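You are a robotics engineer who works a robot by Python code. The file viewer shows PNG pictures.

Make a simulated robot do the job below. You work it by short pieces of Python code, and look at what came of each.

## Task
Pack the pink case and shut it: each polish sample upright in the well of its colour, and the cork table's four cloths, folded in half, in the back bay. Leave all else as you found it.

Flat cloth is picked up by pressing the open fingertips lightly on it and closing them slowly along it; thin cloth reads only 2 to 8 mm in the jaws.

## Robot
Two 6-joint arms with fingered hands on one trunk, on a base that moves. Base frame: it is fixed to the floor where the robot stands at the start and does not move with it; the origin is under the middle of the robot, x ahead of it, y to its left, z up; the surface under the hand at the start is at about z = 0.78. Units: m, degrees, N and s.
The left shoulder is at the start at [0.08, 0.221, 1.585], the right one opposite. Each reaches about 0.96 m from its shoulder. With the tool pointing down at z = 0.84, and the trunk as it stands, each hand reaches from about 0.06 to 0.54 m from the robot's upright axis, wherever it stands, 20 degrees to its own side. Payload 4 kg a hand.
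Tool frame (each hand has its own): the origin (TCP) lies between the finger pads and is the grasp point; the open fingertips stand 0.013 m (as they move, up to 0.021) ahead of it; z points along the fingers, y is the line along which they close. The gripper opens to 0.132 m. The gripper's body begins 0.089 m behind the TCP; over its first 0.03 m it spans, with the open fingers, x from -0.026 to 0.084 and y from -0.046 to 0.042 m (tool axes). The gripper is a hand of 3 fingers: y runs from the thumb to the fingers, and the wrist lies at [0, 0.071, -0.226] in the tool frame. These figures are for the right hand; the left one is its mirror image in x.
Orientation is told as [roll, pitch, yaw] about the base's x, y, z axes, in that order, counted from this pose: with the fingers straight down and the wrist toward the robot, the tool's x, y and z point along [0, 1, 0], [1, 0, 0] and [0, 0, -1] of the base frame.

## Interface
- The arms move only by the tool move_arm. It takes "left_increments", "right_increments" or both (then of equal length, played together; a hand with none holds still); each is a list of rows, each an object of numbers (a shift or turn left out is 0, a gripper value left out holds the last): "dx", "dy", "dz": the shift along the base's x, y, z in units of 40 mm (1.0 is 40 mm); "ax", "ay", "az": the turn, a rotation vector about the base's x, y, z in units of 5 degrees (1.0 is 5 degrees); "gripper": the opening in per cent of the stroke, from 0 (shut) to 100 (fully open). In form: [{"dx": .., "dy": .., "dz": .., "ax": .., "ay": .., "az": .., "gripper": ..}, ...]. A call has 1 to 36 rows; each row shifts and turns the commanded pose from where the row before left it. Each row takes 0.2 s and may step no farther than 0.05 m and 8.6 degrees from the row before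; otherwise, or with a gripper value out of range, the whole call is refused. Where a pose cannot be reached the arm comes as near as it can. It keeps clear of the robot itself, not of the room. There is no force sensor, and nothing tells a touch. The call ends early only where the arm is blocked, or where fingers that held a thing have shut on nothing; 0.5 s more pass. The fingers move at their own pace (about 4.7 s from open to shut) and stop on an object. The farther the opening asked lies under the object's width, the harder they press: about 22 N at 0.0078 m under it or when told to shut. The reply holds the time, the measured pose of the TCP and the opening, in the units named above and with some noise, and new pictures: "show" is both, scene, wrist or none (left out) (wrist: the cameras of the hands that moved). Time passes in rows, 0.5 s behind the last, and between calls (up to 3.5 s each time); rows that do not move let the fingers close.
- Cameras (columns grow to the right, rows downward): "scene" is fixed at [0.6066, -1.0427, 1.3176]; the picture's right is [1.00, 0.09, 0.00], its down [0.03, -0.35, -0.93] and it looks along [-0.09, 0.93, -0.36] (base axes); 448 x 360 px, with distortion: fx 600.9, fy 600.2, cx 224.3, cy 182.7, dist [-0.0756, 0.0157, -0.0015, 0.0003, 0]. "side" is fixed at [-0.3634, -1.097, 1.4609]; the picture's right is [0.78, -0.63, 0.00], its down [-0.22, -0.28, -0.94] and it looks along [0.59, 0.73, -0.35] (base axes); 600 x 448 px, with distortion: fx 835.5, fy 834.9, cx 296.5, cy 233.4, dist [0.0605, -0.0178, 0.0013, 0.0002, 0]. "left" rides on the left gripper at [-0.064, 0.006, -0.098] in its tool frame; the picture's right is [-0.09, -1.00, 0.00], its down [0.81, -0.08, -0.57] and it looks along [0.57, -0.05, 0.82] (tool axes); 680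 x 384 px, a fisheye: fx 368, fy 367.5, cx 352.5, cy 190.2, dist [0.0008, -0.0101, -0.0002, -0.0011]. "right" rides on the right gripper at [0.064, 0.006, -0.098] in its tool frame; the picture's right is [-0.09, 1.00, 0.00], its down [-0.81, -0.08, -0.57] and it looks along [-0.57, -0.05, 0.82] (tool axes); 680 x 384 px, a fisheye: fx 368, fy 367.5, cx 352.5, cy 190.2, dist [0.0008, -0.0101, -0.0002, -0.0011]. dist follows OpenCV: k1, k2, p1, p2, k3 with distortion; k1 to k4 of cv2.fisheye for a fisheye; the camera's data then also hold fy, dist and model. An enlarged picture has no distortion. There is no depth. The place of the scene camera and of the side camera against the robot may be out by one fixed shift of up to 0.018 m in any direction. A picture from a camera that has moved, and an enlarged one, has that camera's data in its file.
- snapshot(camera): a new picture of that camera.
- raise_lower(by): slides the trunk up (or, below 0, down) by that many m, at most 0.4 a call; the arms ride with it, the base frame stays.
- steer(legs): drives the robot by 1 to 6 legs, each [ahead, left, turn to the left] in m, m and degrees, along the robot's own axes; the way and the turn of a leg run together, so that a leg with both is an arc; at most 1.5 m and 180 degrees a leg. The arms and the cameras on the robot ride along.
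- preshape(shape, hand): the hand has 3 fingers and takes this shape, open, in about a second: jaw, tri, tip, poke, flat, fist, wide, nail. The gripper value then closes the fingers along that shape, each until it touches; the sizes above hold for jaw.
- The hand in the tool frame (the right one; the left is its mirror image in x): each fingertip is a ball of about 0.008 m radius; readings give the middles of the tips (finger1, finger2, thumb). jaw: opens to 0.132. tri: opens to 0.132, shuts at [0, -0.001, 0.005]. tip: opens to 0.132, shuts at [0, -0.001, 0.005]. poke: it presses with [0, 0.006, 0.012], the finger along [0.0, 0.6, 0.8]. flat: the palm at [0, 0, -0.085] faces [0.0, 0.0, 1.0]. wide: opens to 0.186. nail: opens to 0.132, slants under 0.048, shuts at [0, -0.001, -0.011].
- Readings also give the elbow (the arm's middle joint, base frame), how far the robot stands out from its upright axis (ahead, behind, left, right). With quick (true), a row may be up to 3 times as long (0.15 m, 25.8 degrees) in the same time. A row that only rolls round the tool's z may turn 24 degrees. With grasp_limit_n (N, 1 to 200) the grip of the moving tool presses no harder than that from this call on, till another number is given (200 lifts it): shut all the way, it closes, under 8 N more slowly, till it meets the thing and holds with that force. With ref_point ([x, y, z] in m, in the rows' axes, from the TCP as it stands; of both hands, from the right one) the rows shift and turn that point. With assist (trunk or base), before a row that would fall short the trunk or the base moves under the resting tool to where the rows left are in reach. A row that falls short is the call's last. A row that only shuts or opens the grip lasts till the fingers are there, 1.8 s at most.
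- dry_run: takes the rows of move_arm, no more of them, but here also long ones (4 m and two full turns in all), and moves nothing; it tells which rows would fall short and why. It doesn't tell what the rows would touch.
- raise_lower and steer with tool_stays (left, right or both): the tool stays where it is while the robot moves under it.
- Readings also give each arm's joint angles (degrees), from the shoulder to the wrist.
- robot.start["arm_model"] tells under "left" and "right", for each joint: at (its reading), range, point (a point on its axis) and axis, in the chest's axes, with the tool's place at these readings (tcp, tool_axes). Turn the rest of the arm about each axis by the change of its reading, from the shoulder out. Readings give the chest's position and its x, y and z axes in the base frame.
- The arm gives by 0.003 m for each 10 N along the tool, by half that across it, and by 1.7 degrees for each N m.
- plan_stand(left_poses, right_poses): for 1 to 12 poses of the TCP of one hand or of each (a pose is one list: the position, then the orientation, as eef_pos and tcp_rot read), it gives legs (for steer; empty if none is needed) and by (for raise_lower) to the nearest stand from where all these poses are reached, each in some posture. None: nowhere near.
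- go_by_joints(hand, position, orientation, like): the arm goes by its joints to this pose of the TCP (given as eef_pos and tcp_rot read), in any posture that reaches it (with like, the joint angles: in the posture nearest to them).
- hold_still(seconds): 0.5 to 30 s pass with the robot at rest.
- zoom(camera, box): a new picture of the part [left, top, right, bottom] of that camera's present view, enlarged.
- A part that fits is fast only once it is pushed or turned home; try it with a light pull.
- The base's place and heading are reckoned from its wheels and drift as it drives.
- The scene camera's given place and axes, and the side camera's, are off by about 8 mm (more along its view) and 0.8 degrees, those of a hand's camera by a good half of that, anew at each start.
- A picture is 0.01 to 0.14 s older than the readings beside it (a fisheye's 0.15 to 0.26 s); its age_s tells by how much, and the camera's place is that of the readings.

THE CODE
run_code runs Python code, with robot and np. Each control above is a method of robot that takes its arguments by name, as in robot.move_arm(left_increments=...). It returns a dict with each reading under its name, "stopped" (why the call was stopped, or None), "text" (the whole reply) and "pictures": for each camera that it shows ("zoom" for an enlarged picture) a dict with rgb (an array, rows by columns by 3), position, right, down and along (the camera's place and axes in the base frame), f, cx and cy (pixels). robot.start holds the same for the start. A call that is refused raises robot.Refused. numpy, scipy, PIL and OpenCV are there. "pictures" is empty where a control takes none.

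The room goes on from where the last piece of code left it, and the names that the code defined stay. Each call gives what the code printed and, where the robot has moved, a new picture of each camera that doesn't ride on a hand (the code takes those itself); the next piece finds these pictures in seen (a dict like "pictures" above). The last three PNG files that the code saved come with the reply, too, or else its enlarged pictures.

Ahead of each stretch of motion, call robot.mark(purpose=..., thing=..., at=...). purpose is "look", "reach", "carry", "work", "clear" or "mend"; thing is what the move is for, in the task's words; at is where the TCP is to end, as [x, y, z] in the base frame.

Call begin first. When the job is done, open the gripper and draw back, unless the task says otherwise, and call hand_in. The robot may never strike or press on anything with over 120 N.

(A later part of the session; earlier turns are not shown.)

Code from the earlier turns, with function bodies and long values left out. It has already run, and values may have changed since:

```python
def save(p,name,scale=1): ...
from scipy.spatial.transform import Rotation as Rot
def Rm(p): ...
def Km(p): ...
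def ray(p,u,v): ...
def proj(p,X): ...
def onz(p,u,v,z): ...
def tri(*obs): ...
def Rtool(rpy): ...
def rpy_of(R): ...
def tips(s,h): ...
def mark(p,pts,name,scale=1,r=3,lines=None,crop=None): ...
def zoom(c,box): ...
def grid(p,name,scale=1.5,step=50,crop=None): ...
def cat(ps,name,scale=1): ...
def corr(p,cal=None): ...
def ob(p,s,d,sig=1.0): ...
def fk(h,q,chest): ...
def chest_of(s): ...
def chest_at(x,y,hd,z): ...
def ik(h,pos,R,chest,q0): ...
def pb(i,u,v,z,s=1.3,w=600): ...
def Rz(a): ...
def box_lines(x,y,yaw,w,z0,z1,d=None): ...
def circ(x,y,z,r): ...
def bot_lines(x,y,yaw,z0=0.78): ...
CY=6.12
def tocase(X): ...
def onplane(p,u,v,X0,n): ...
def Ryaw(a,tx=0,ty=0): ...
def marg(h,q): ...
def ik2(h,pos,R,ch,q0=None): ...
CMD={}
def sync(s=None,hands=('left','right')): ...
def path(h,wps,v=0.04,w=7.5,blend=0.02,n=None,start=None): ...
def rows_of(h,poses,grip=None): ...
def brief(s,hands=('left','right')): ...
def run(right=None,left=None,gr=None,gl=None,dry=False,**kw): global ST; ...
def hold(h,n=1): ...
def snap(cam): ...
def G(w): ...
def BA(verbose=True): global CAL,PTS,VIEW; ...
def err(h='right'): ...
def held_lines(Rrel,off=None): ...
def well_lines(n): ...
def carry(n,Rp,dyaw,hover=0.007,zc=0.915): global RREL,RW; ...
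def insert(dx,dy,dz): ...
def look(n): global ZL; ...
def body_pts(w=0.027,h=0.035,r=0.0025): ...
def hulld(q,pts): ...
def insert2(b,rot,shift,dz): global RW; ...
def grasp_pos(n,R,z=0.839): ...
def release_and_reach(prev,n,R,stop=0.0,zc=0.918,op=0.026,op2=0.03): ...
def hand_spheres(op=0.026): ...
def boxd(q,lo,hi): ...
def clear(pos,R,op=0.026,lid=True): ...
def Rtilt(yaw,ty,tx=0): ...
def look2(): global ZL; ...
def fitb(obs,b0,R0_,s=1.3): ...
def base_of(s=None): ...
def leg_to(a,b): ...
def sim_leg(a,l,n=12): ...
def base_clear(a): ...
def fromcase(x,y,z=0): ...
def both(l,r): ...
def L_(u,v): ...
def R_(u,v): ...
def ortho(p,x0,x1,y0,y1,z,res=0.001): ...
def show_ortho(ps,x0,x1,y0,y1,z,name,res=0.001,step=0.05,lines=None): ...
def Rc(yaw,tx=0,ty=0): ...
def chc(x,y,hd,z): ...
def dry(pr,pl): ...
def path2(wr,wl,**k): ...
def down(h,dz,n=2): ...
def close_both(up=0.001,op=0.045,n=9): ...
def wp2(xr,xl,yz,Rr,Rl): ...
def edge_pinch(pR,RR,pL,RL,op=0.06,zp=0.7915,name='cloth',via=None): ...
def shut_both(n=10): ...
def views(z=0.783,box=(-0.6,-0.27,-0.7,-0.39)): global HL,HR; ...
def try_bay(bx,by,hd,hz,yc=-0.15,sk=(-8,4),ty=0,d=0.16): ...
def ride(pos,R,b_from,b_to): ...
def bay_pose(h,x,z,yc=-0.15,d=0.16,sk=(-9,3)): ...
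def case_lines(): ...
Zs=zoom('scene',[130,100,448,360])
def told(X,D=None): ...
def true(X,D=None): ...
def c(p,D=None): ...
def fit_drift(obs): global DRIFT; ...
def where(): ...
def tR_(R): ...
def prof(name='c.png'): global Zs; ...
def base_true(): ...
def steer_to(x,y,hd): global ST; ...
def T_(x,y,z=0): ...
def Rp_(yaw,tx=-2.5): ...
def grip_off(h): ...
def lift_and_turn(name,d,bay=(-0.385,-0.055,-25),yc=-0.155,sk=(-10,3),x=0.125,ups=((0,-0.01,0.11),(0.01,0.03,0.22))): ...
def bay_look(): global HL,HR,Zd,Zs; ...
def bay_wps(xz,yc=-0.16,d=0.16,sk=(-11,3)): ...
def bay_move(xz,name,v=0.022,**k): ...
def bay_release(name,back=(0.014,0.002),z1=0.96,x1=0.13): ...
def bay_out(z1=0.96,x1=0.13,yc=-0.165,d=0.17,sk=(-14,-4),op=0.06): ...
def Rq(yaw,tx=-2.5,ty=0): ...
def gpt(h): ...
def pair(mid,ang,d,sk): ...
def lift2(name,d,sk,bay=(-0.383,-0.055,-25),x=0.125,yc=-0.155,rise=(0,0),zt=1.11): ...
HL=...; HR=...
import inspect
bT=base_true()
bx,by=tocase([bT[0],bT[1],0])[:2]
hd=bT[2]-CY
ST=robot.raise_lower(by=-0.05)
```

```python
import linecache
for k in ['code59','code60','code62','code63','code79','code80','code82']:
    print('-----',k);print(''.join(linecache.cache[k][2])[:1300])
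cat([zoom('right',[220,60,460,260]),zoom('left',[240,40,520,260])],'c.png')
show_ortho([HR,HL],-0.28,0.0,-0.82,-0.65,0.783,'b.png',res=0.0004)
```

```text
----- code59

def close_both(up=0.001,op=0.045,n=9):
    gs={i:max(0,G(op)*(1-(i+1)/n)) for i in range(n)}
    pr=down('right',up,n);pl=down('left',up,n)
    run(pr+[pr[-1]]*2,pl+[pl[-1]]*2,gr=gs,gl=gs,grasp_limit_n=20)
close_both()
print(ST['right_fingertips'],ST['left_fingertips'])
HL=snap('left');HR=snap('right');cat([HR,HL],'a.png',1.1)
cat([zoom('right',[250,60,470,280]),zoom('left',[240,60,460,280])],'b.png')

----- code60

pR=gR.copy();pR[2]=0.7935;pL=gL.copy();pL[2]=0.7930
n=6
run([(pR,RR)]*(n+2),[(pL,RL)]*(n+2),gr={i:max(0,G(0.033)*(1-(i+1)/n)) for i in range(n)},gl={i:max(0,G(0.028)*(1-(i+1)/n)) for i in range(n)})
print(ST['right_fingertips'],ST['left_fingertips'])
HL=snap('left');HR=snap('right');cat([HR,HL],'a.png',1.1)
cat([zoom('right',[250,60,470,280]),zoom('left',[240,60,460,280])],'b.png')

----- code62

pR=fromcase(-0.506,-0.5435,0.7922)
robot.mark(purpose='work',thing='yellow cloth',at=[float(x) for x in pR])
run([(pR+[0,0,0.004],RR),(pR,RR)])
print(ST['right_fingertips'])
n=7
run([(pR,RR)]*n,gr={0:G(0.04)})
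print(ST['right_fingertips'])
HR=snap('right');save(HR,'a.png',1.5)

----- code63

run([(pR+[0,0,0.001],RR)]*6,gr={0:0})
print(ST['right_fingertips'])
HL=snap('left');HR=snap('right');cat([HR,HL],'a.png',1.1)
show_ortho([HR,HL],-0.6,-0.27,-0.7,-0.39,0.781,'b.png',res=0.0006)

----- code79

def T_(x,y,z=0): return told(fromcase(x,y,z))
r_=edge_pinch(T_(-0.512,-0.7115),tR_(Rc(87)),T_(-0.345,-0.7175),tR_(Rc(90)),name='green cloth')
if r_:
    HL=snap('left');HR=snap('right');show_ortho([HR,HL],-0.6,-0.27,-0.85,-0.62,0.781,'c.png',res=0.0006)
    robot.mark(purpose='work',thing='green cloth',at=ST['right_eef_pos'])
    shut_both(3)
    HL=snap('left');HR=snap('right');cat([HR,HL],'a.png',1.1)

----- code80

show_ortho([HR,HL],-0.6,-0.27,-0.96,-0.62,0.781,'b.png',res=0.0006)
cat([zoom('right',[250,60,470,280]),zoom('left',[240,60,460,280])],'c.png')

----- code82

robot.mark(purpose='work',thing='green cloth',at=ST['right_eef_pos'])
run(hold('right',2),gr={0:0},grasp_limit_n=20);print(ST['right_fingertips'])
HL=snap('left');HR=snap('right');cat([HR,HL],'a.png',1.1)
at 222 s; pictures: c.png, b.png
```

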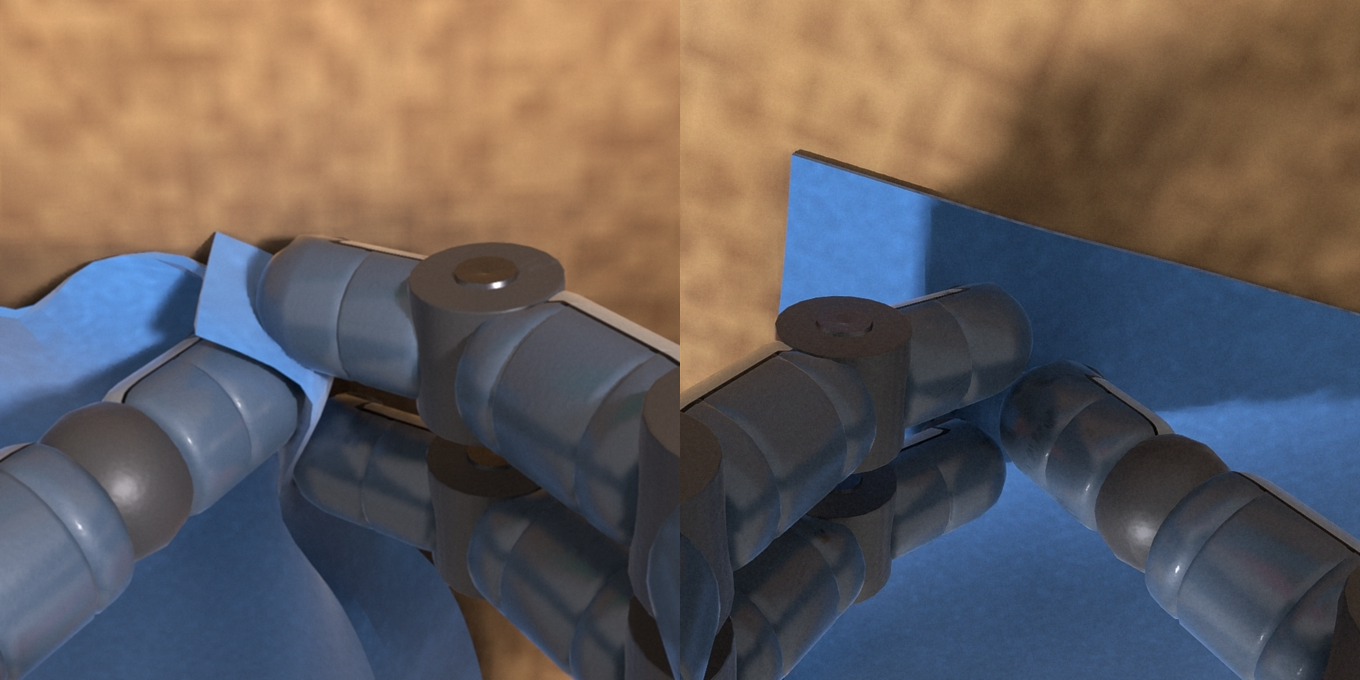

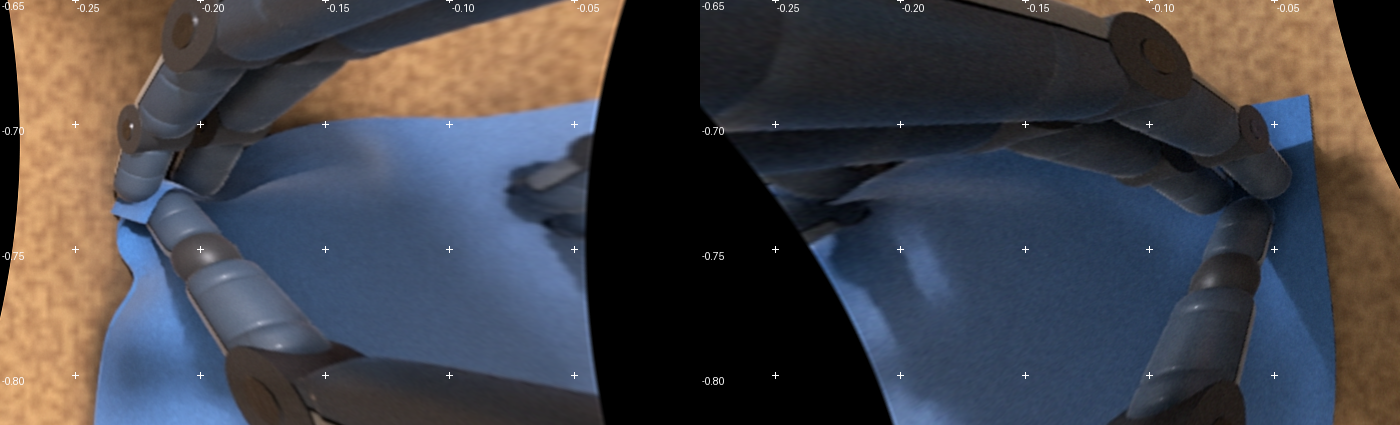

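```python
Rn=Rp_(105,-0.3);p,R=CMD['left'];q=T_(-0.067,-0.700,0.792)
up=np.array([0,0,0.016])
pl=[(p+[0,0,0.010],R)]+[((p+[0,0,0.012])*(1-f)+(q+up)*f,Rn) for f in np.linspace(0.2,1,8)]+[(q+up*0.7,Rn),(q+up*0.3,Rn),(q,Rn)]
if dry(hold('right',len(pl)),pl):
    robot.mark(purpose='mend',thing='blue cloth',at=[float(x) for x in q])
    run(left=pl,gl={1:G(0.06)})
    print(ST['left_fingertips'],ST['right_width'])
    views(0.783,(-0.30,0.03,-0.85,-0.62))
```

```text
t 224.8 stopped: None chest [0.1027, -0.2757, 1.3761]
  left [0.4965, -0.87, 0.7948] [0.0, 0.0, 112.4] w 0.0588 q [-1.8, 24.3, 0.0, 67.4, -6.5, -52.0, -169.9] err mm [-0.5  0.6  2.8] [-0.3 -0.1 -0. ]
[[-0.0123, 0.0382, 0.0048], [0.0119, 0.0377, 0.0051], [0.0003, -0.0384, 0.0029]] 0.0081
at 225 s; pictures: scene, side, a.png, b.png
```

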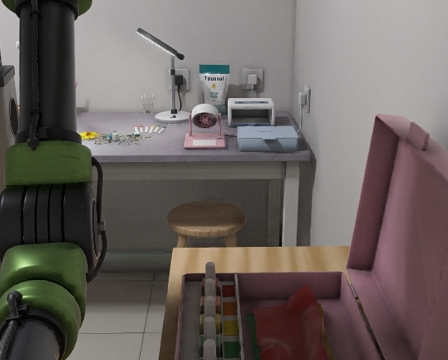

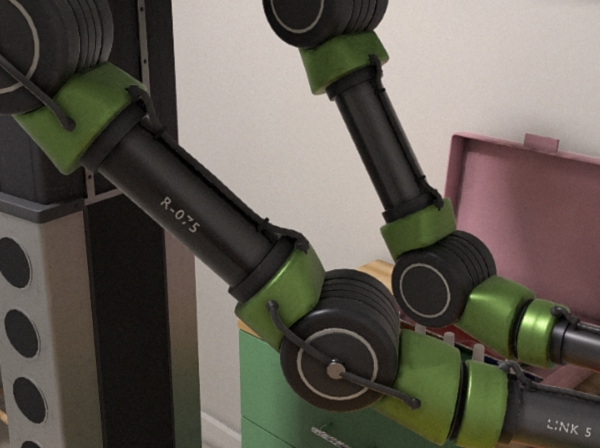

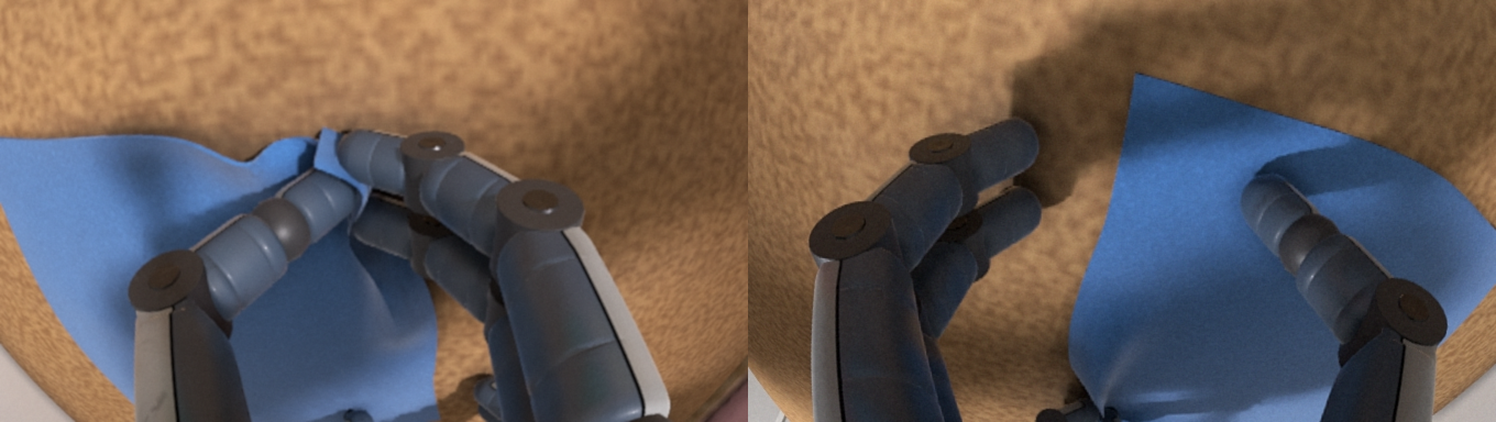

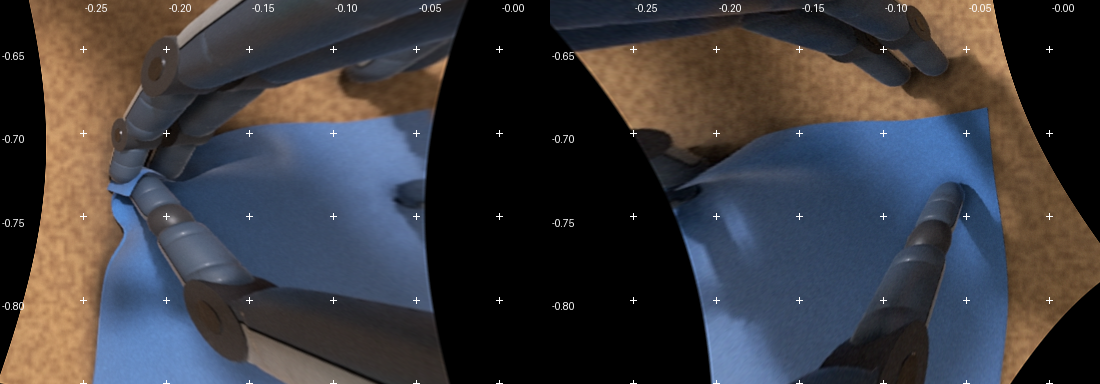

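```python
robot.mark(purpose='work',thing='blue cloth',at=[float(v) for v in CMD['left'][0]])
run(left=hold('left',2),gl={0:0},grasp_limit_n=20);print(ST['left_fingertips'],ST['right_width'])
views(0.783,(-0.30,0.03,-0.85,-0.62))
```

```text
t 230.1 stopped: None chest [0.1031, -0.2764, 1.3759]
  left [0.4966, -0.8712, 0.7932] [0.0, 0.1, 112.4] w 0.0118 q [-1.8, 24.3, 0.0, 67.1, -6.6, -51.7, -169.9] err mm [-0.4 -0.6  1.2] [-0.4 -0.2 -0. ]
[[-0.0116, -0.0098, 0.0002], [0.0113, -0.0082, 0.001], [-0.0002, -0.0253, 0.0019]] 0.0081
at 230 s; pictures: scene, side, a.png, b.png
```

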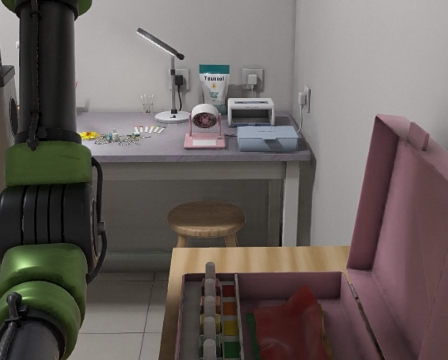

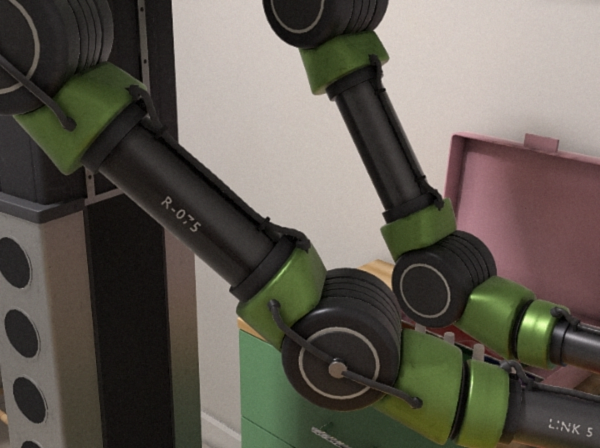

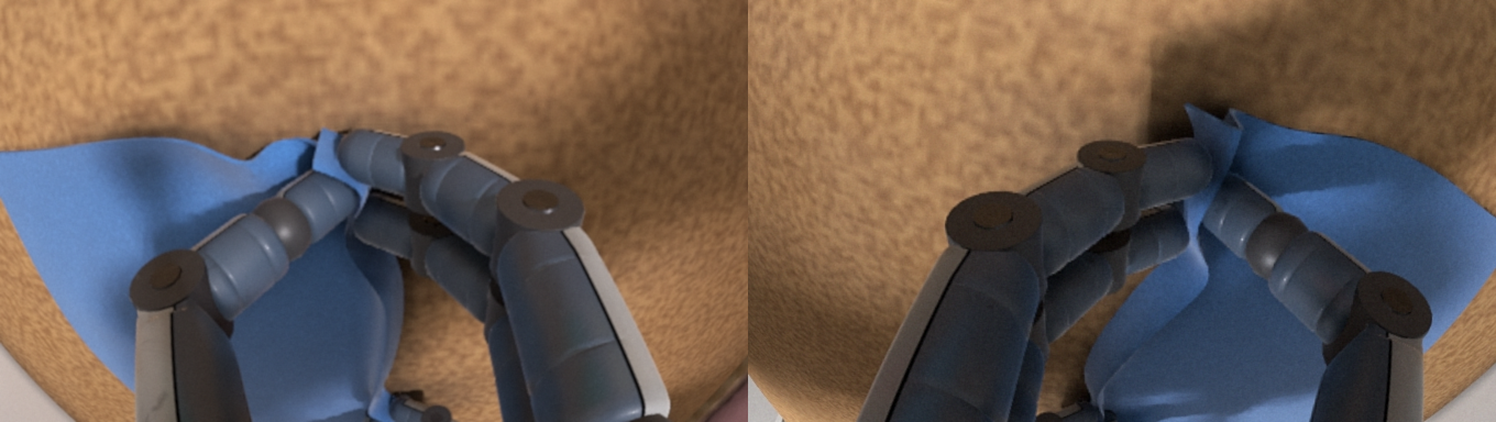

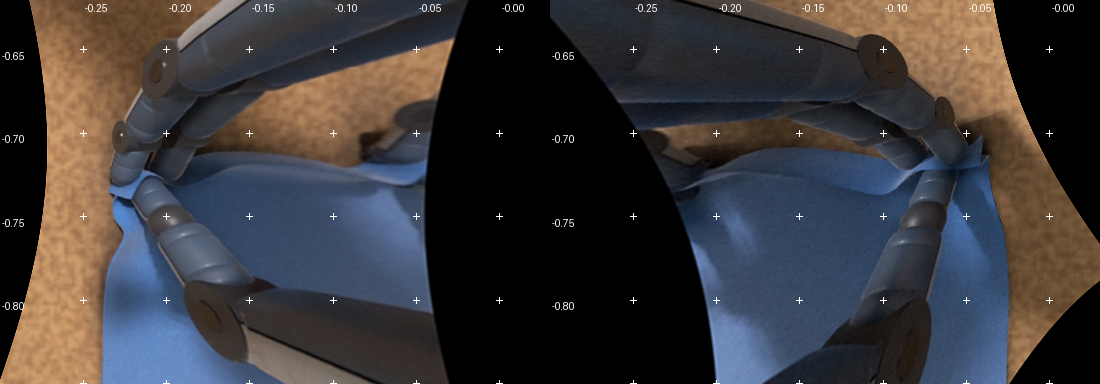

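```python
robot.mark(purpose='carry',thing='blue cloth',at=[float(v) for v in T_(0.125,-0.234,0.99)])
ST=robot.raise_lower(by=0.06);sync();brief(ST)
print(ST['right_fingertips'],ST['left_fingertips'])
print(tocase(true(gpt('right'))),tocase(true(gpt('left'))))
HL=snap('left');HR=snap('right');cat([HR,HL],'a.png',1.1)
```

```text
t 231.5 stopped: None chest [0.1038, -0.2772, 1.4359]
  left [0.4965, -0.8691, 0.8496] [0.0, -0.6, 112.4] w 0.0107 q [-1.8, 24.3, 0.0, 66.7, -6.5, -51.9, -169.9] err mm [0. 0. 0.] [0. 0. 0.]
  right [0.3482, -0.9047, 0.8516] [0.0, -2.4, 101.4] w 0.0081 q [-28.2, 40.2, 0.0, 40.7, -25.6, -50.7, -135.8] err mm [0. 0. 0.] [0. 0. 0.]
[[0.012, -0.0074, 0.0024], [-0.0125, -0.0074, 0.0023], [-0.0005, -0.0189, 0.0024]] [[-0.0119, -0.0083, 0.0019], [0.0123, -0.0071, 0.0006], [-0.0004, -0.0246, 0.0026]]
[-0.2181 -0.7277  0.851 ] [-0.0631 -0.7141  0.8494]
at 231 s; pictures: scene, side, a.png
```

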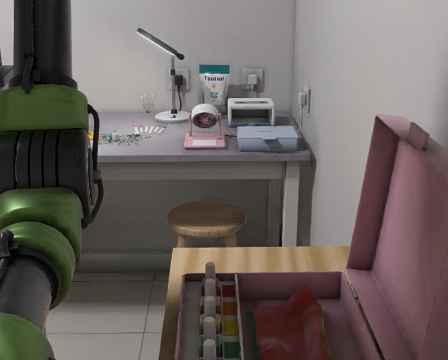

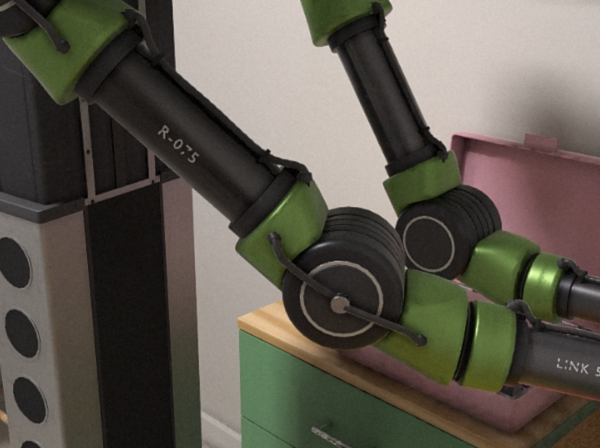

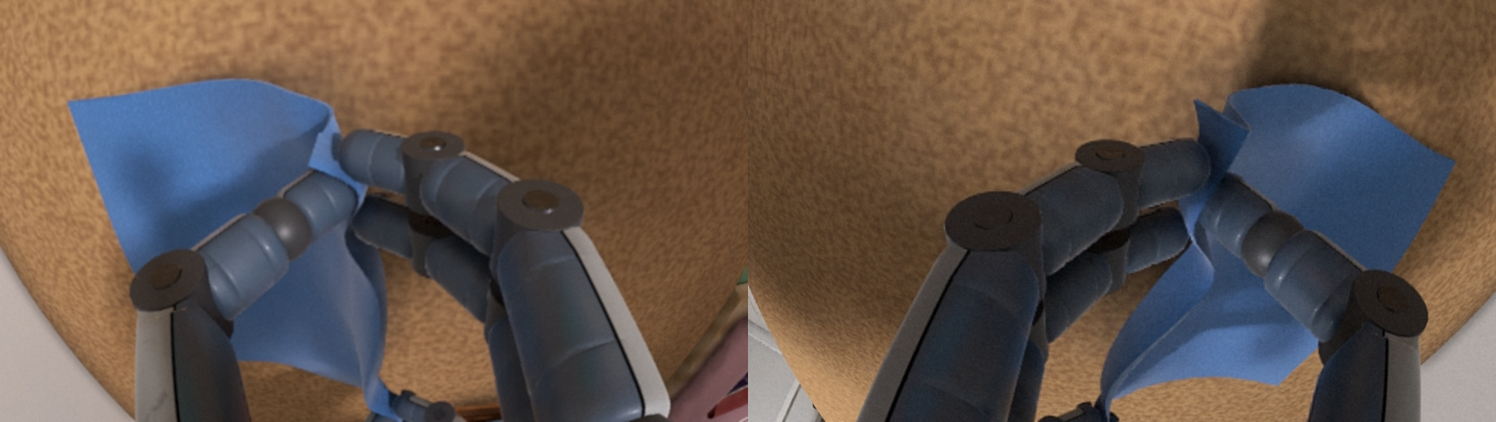

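```python
if lift2('blue cloth',0.157,(-9,7),x=0.14,yc=-0.156,rise=(-0.015,0.05),zt=1.11):
    print(ST['right_width'],ST['left_width'])
    if not ST['stopped'] and min(ST['right_width'],ST['left_width'])>0.003:
        steer_to(-0.384,-0.055,-24.6)
        print(ST['right_width'],ST['left_width'])
bay_look()
```

```text
from [-0.1406 -0.7209  0.8502] 5.037557668803106 0.15552713913269767 [np.float64(-1.057832347249132), np.float64(9.942167652750896)] to [-0.1729 -0.5514  1.11  ] 33.845430270675564
t 235.0 stopped: None chest [0.103, -0.2759, 1.4358]
  right [0.306, -0.7771, 1.1111] [-0.1, 0.3, 122.4] w 0.0078 q [-33.2, 26.4, 0.0, 109.7, -11.0, -96.8, -168.1] err mm [-0.8  0.5  1.1] [-0.2 -0.2  0.1]
  left [0.4195, -0.6741, 1.1107] [0.1, -0.1, 138.3] w 0.0107 q [-11.1, 11.8, 0.0, 133.9, -28.1, -111.6, -155.3] err mm [-0.3  0.3  0.7] [-0.   0.1  0. ]
0.0078 0.0107
leg [-0.006  0.    56.555] clear [0.009 0.019]
t 238.2 stopped: None chest [0.1016, -0.2696, 1.4358]
  left [0.6087, -0.2241, 1.1104] [0.1, -0.2, -165.0] w 0.0107 q [-11.1, 11.8, 0.0, 133.8, -28.1, -111.5, -155.3] err mm [0. 0. 0.] [0. 0. 0.]
  right [0.6321, -0.3758, 1.1108] [-0.1, 0.2, 179.0] w 0.0074 q [-33.2, 26.6, 0.0, 109.5, -11.0, -96.9, -168.1] err mm [0. 0. 0.] [0. 0. 0.]
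base [-0.3815 -0.053 ] -24.51794865792105
{'right': array([ 0.1309, -0.2268,  1.1108]), 'left': array([ 0.1272, -0.0734,  1.1104])}
0.0074 0.0107
at 239 s; pictures: scene, side, a.png, b.png, c.png
```

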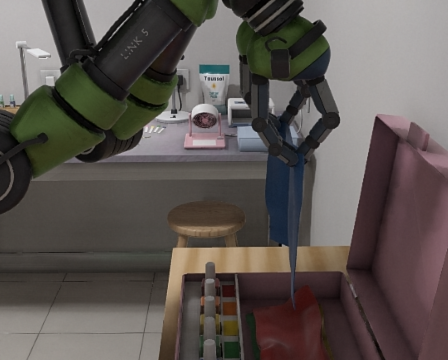

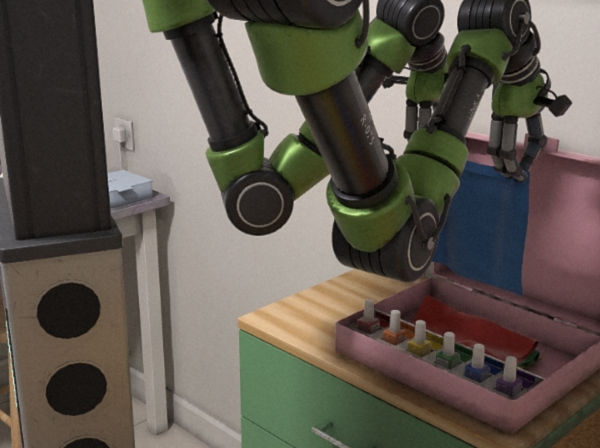

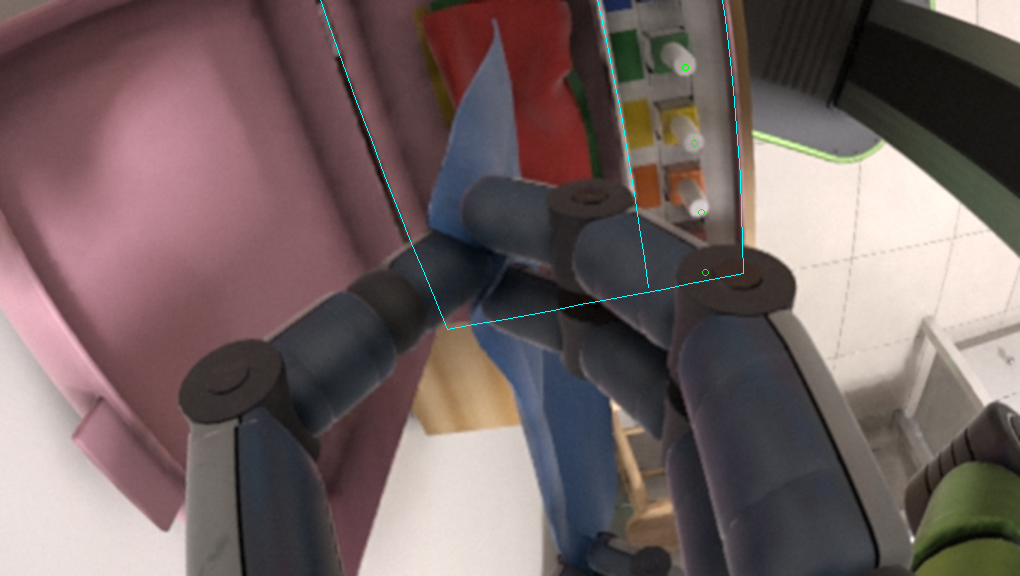

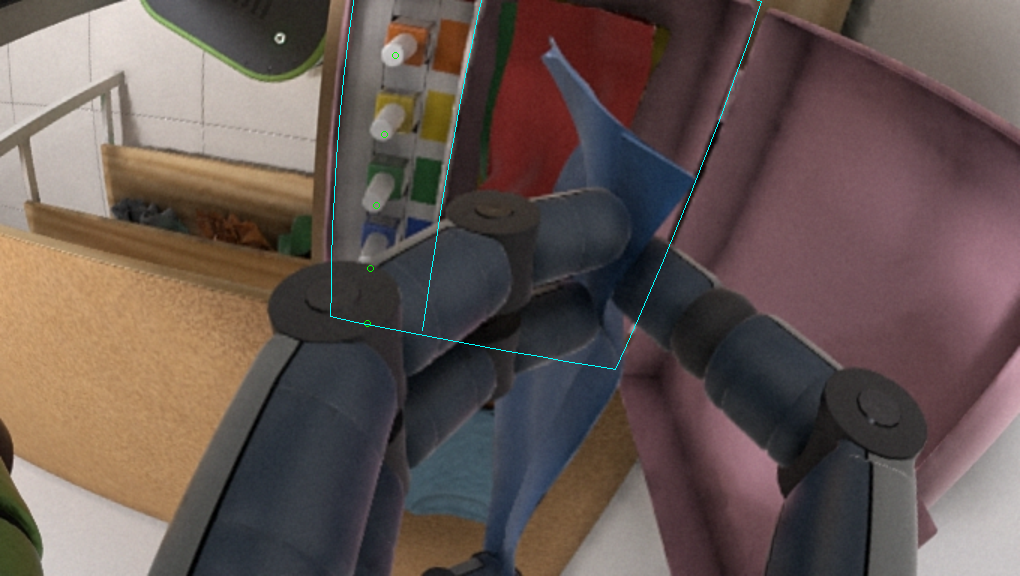

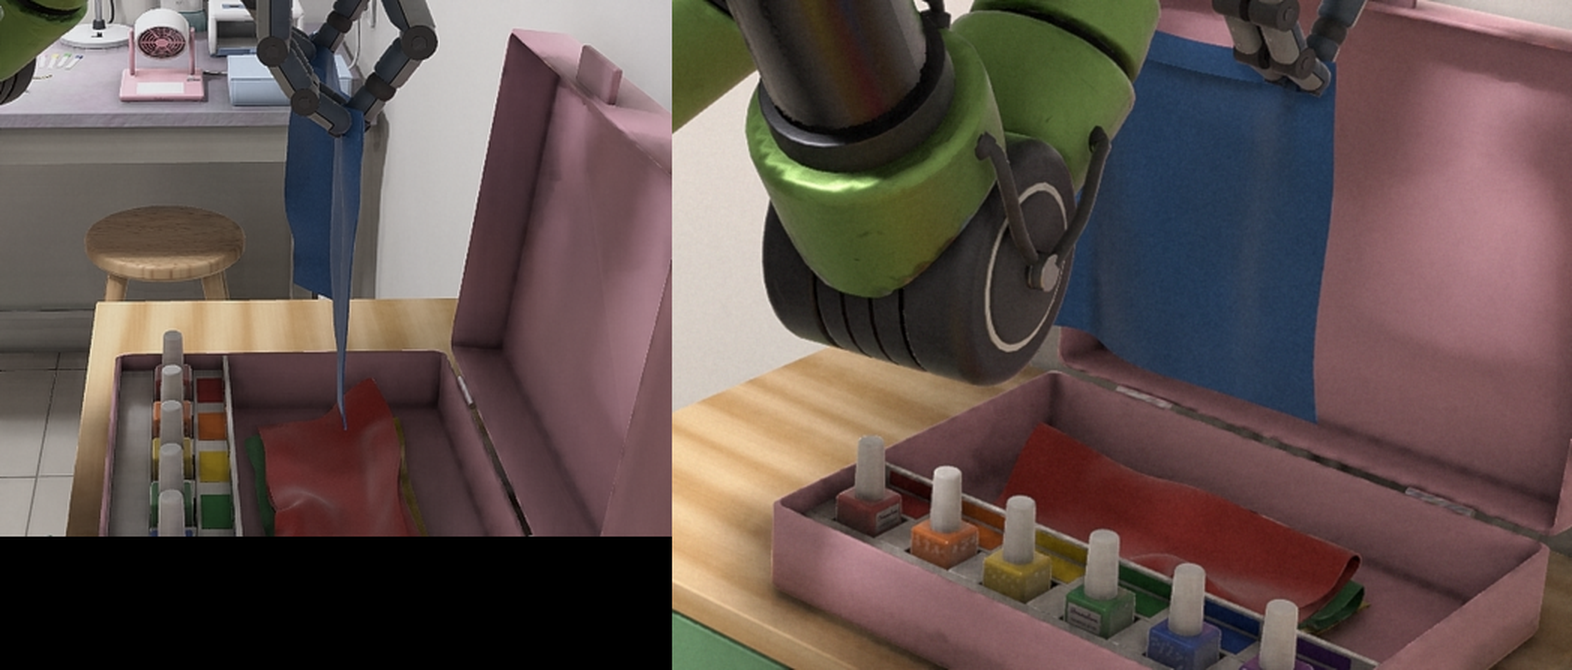

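```python
X,r=tri((c(HR),495/1.5,19/1.5),(c(Zs),345/1.5,430/1.5),(c(Zd),(1315-672)/1.5,423/1.5));print('R low',tocase(X),r)
X,r=tri((c(HL),552/1.5,38/1.5),(c(Zs),294/1.5,286/1.5));print('L low',tocase(X),r)
print(tocase(true(gpt('right'))),tocase(true(gpt('left'))),grip_off('right'),grip_off('left'))
for z in (0.80,0.81,0.82): print(z,tocase(onz(c(Zs),262/1.5,428/1.5,z)),tocase(onz(c(HL),517/1.5,2/1.5,z)))
Z2=zoom('scene',[240,140,340,320]);Z3=zoom('left',[320,0,480,160]);cat([Z2,Z3],'c.png',1.2)
```

```text
R low [ 0.146  -0.2541  0.9213] [0.0008, 0.0009, 0.0007]
L low [ 0.1322 -0.0549  0.9217] [0.0026, 0.0026]
[ 0.1436 -0.2287  1.1108] [ 0.1426 -0.0713  1.1103] 0.0129 0.015449999999999998
0.8 [ 0.1119 -0.0574  0.8   ] [ 0.1078 -0.053   0.8   ]
0.81 [ 0.1107 -0.0733  0.81  ] [ 0.1079 -0.052   0.81  ]
0.82 [ 0.1095 -0.0892  0.82  ] [ 0.1079 -0.0509  0.82  ]
at 239 s; pictures: c.png
```

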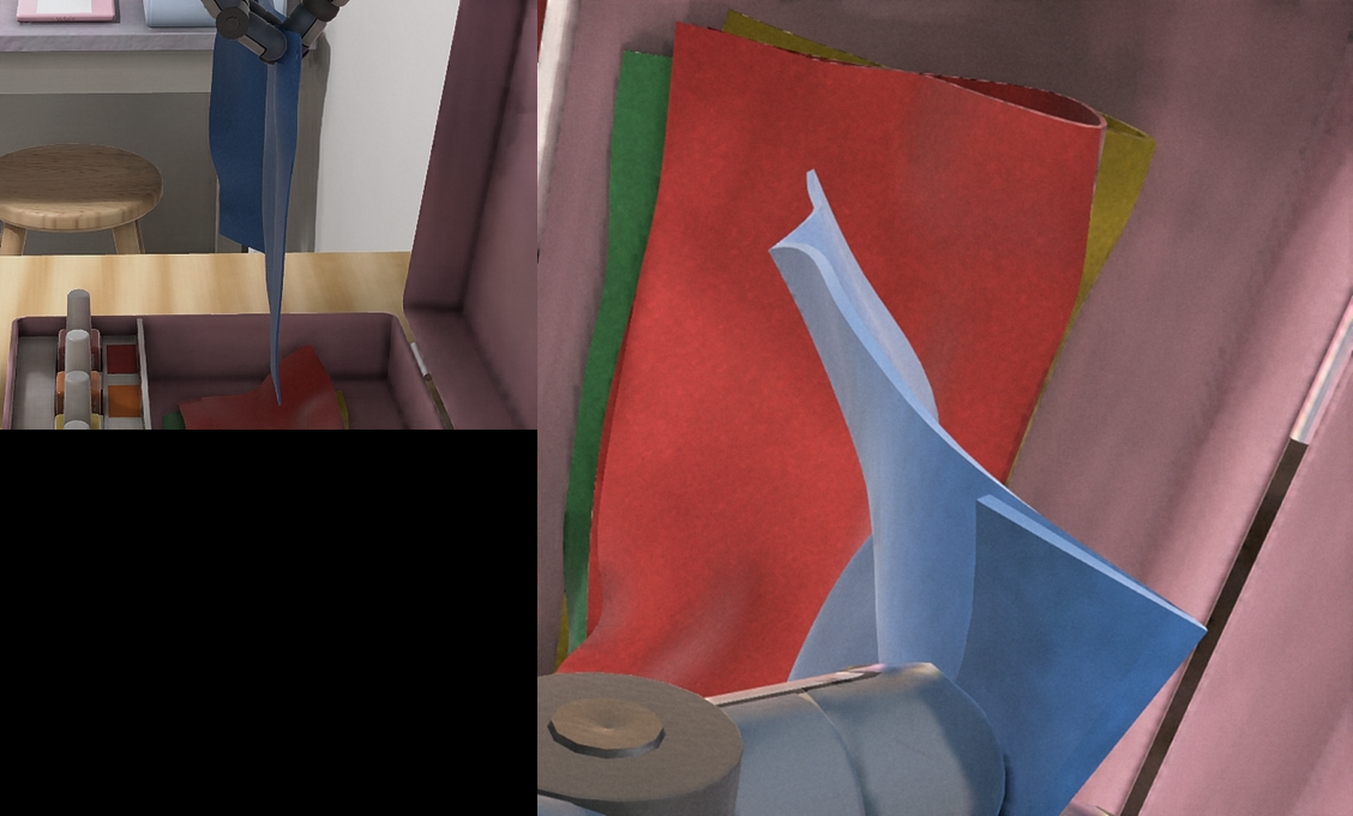

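```python
kw=dict(d=0.157,yc=-0.156,sk=(-9,6))
xz=[(0.121,1.02,0.008),(0.131,0.999,0.008),(0.171,0.979,0.005),(0.236,0.906,0.001)]
wr,wl=bay_wps(xz,**kw);print(clear(*wr[-1]),clear(*wl[-1]))
bay_move(xz,'blue cloth',**kw)
print(ST['right_width'],ST['left_width'],ST['stopped'])
views(0.812,(0.03,0.33,-0.34,0.01));prof()
```

```text
(np.float64(0.0778), np.float64(-0.0122), np.float64(0.057)) (np.float64(0.0829), np.float64(-0.0072), np.float64(0.057))
t 241.6 stopped: None chest [0.1022, -0.269, 1.4358]
  right [0.7247, -0.3705, 0.906] [-0.1, -0.1, 178.5] w 0.007 q [-31.1, 28.8, 0.0, 68.9, -11.5, -59.1, -162.0] err mm [0.1 1.  0. ] [0.1 0.1 0.1]
  left [0.7032, -0.2157, 0.906] [0.0, -0.1, -166.5] w 0.0107 q [-3.9, 6.8, 0.0, 100.5, -22.3, -73.8, -145.6] err mm [0.5 0.3 0. ] [-0.   0.1  0.1]
{'right': array([ 0.2234, -0.2335,  0.906 ]), 'left': array([ 0.222 , -0.0772,  0.906 ])}
0.007 0.0107 None
at 242 s; pictures: scene, side, a.png, b.png, c.png
```

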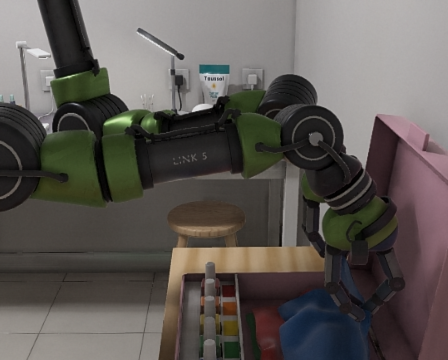

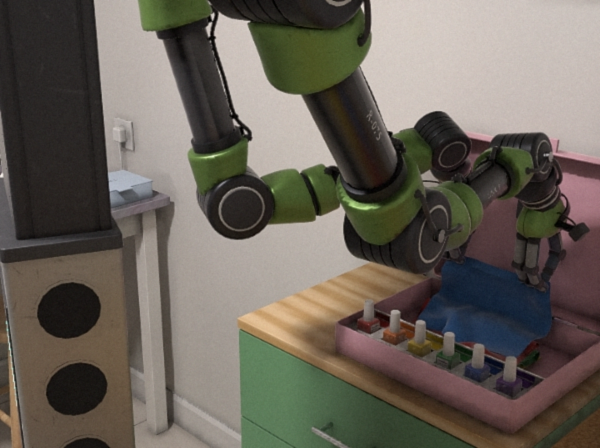

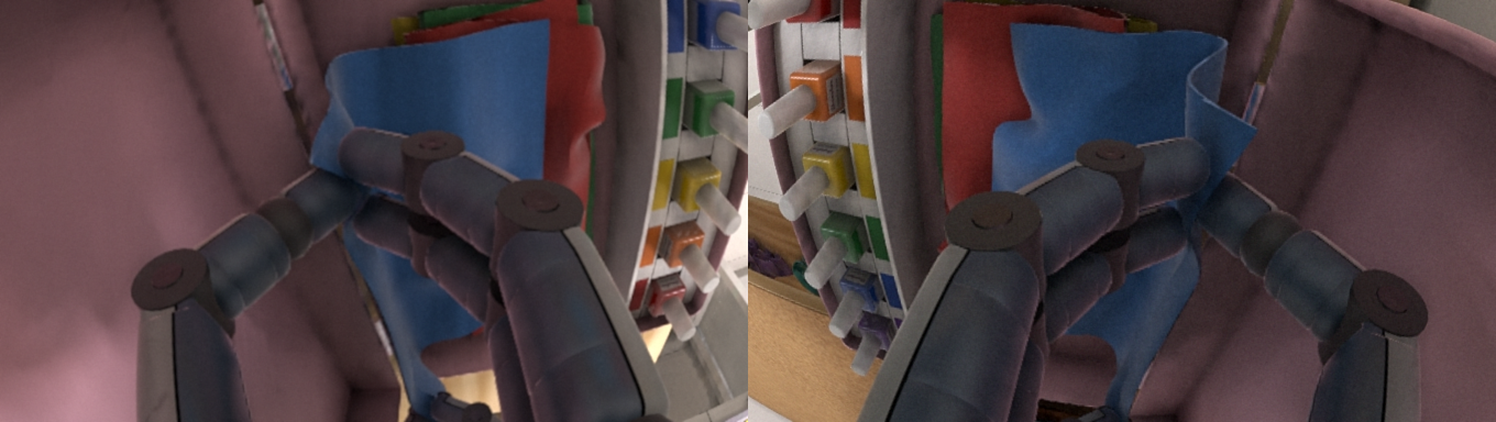

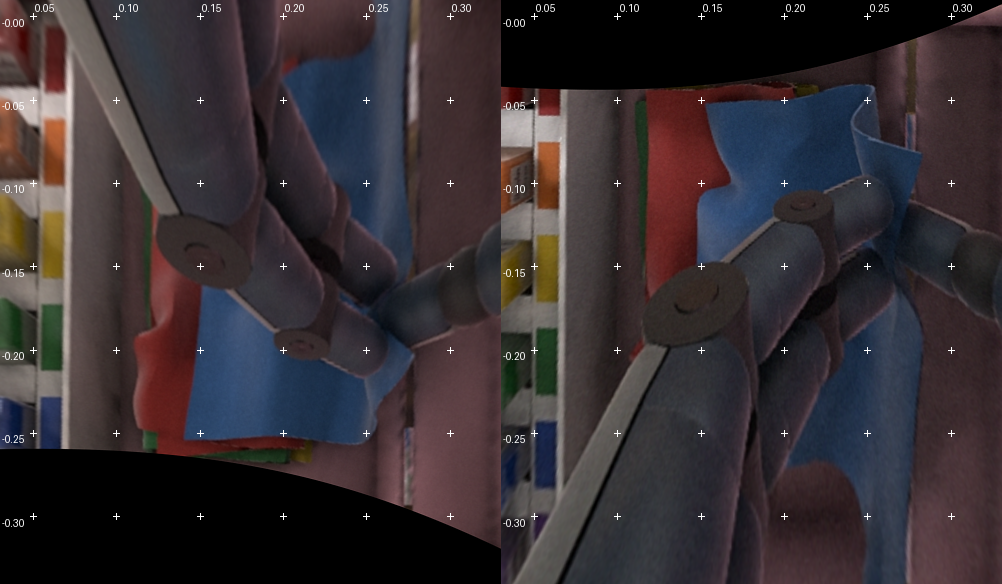

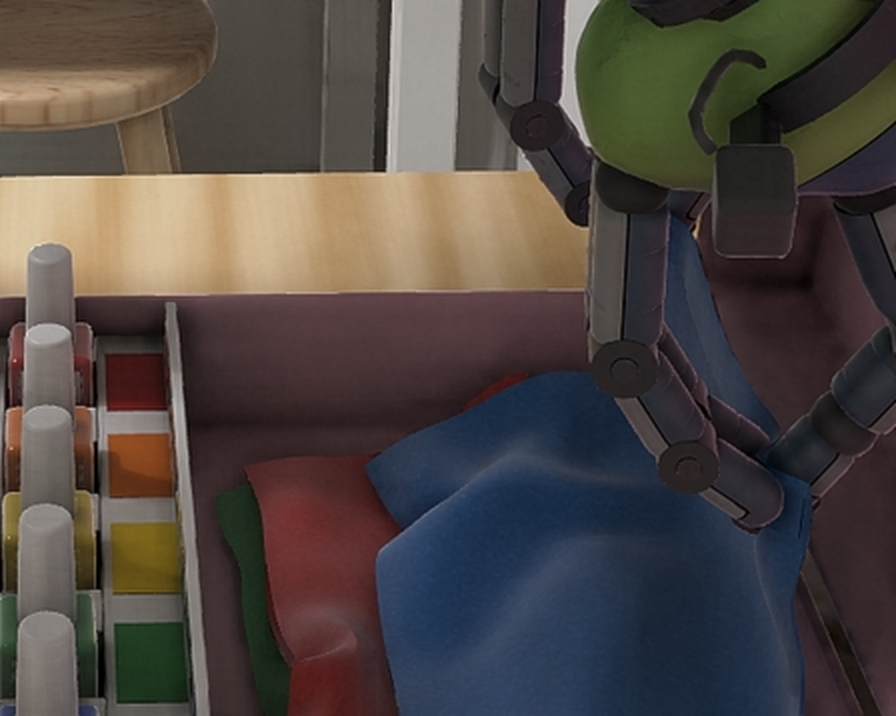

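```python
Z2=zoom('left',[180,0,460,200]);Z3=zoom('side',[410,250,570,380]);cat([Z2,Z3],'c.png',1.2)
X,r=tri((c(HL),(1010-748)/1.1,24/1.1),(c(Zs),366/2,465/2));print('L corner',tocase(X),r)
X,r=tri((c(HL),(997-748)/1.1,123/1.1),(c(Zs),380/2,550/2));print('wave',tocase(X),r)
```

```text
L corner [ 0.1492 -0.0552  0.7992] [0.0003, 0.0003]
wave [ 0.1475 -0.1102  0.802 ] [0.0007, 0.0007]
at 242 s; pictures: c.png
```

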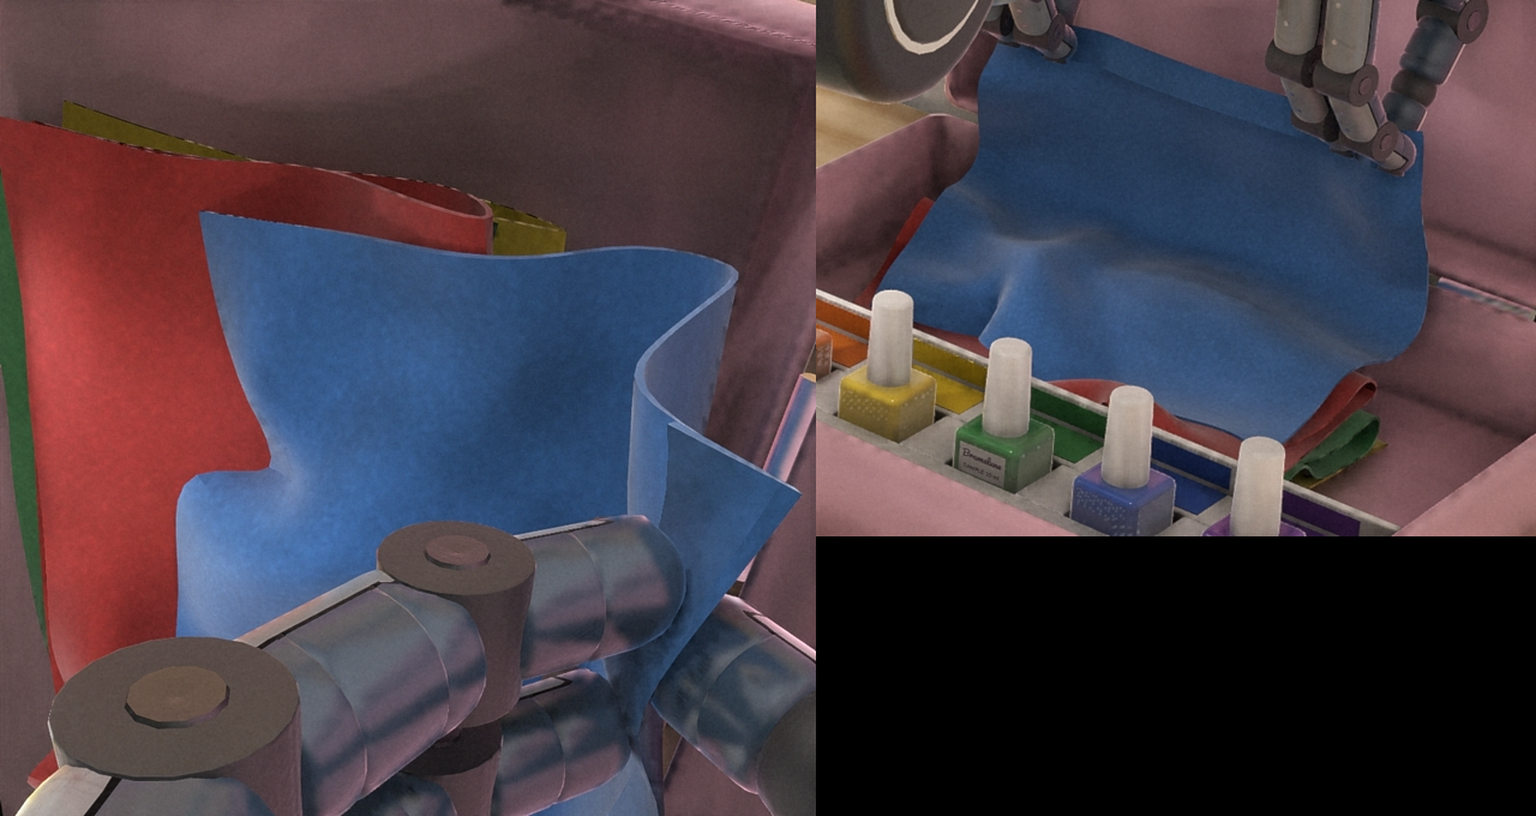

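```python
bay_move([(0.212,0.895,0.004),(0.189,0.872,0.007),(0.174,0.848,0.009)],'blue cloth',v=0.018,**kw)
print(ST['right_width'],ST['left_width'],ST['stopped'])
views(0.812,(0.03,0.33,-0.34,0.01))
Z2=zoom('scene',[200,210,388,360]);Z3=zoom('side',[410,250,570,380]);cat([Z2,Z3],'c.png',1.2)
```

```text
t 243.4 stopped: None chest [0.1013, -0.269, 1.4358]
  right [0.6625, -0.379, 0.8482] [-0.1, 0.1, 178.5] w 0.007 q [-31.8, 18.0, 0.0, 75.6, -12.6, -55.2, -160.1] err mm [-0.6  0.5  0.2] [ 0.1 -0.1  0.1]
  left [0.6489, -0.223, 0.8484] [0.0, 0.1, -166.5] w 0.0107 q [-8.0, -1.3, 0.0, 100.1, -25.8, -67.6, -138.2] err mm [-0.3 -0.   0.4] [ 0.  -0.1  0.1]
{'right': array([ 0.1606, -0.2339,  0.8482]), 'left': array([ 0.1673, -0.0775,  0.8484])}
0.007 0.0107 None
at 243 s; pictures: scene, side, a.png, b.png, c.png
```

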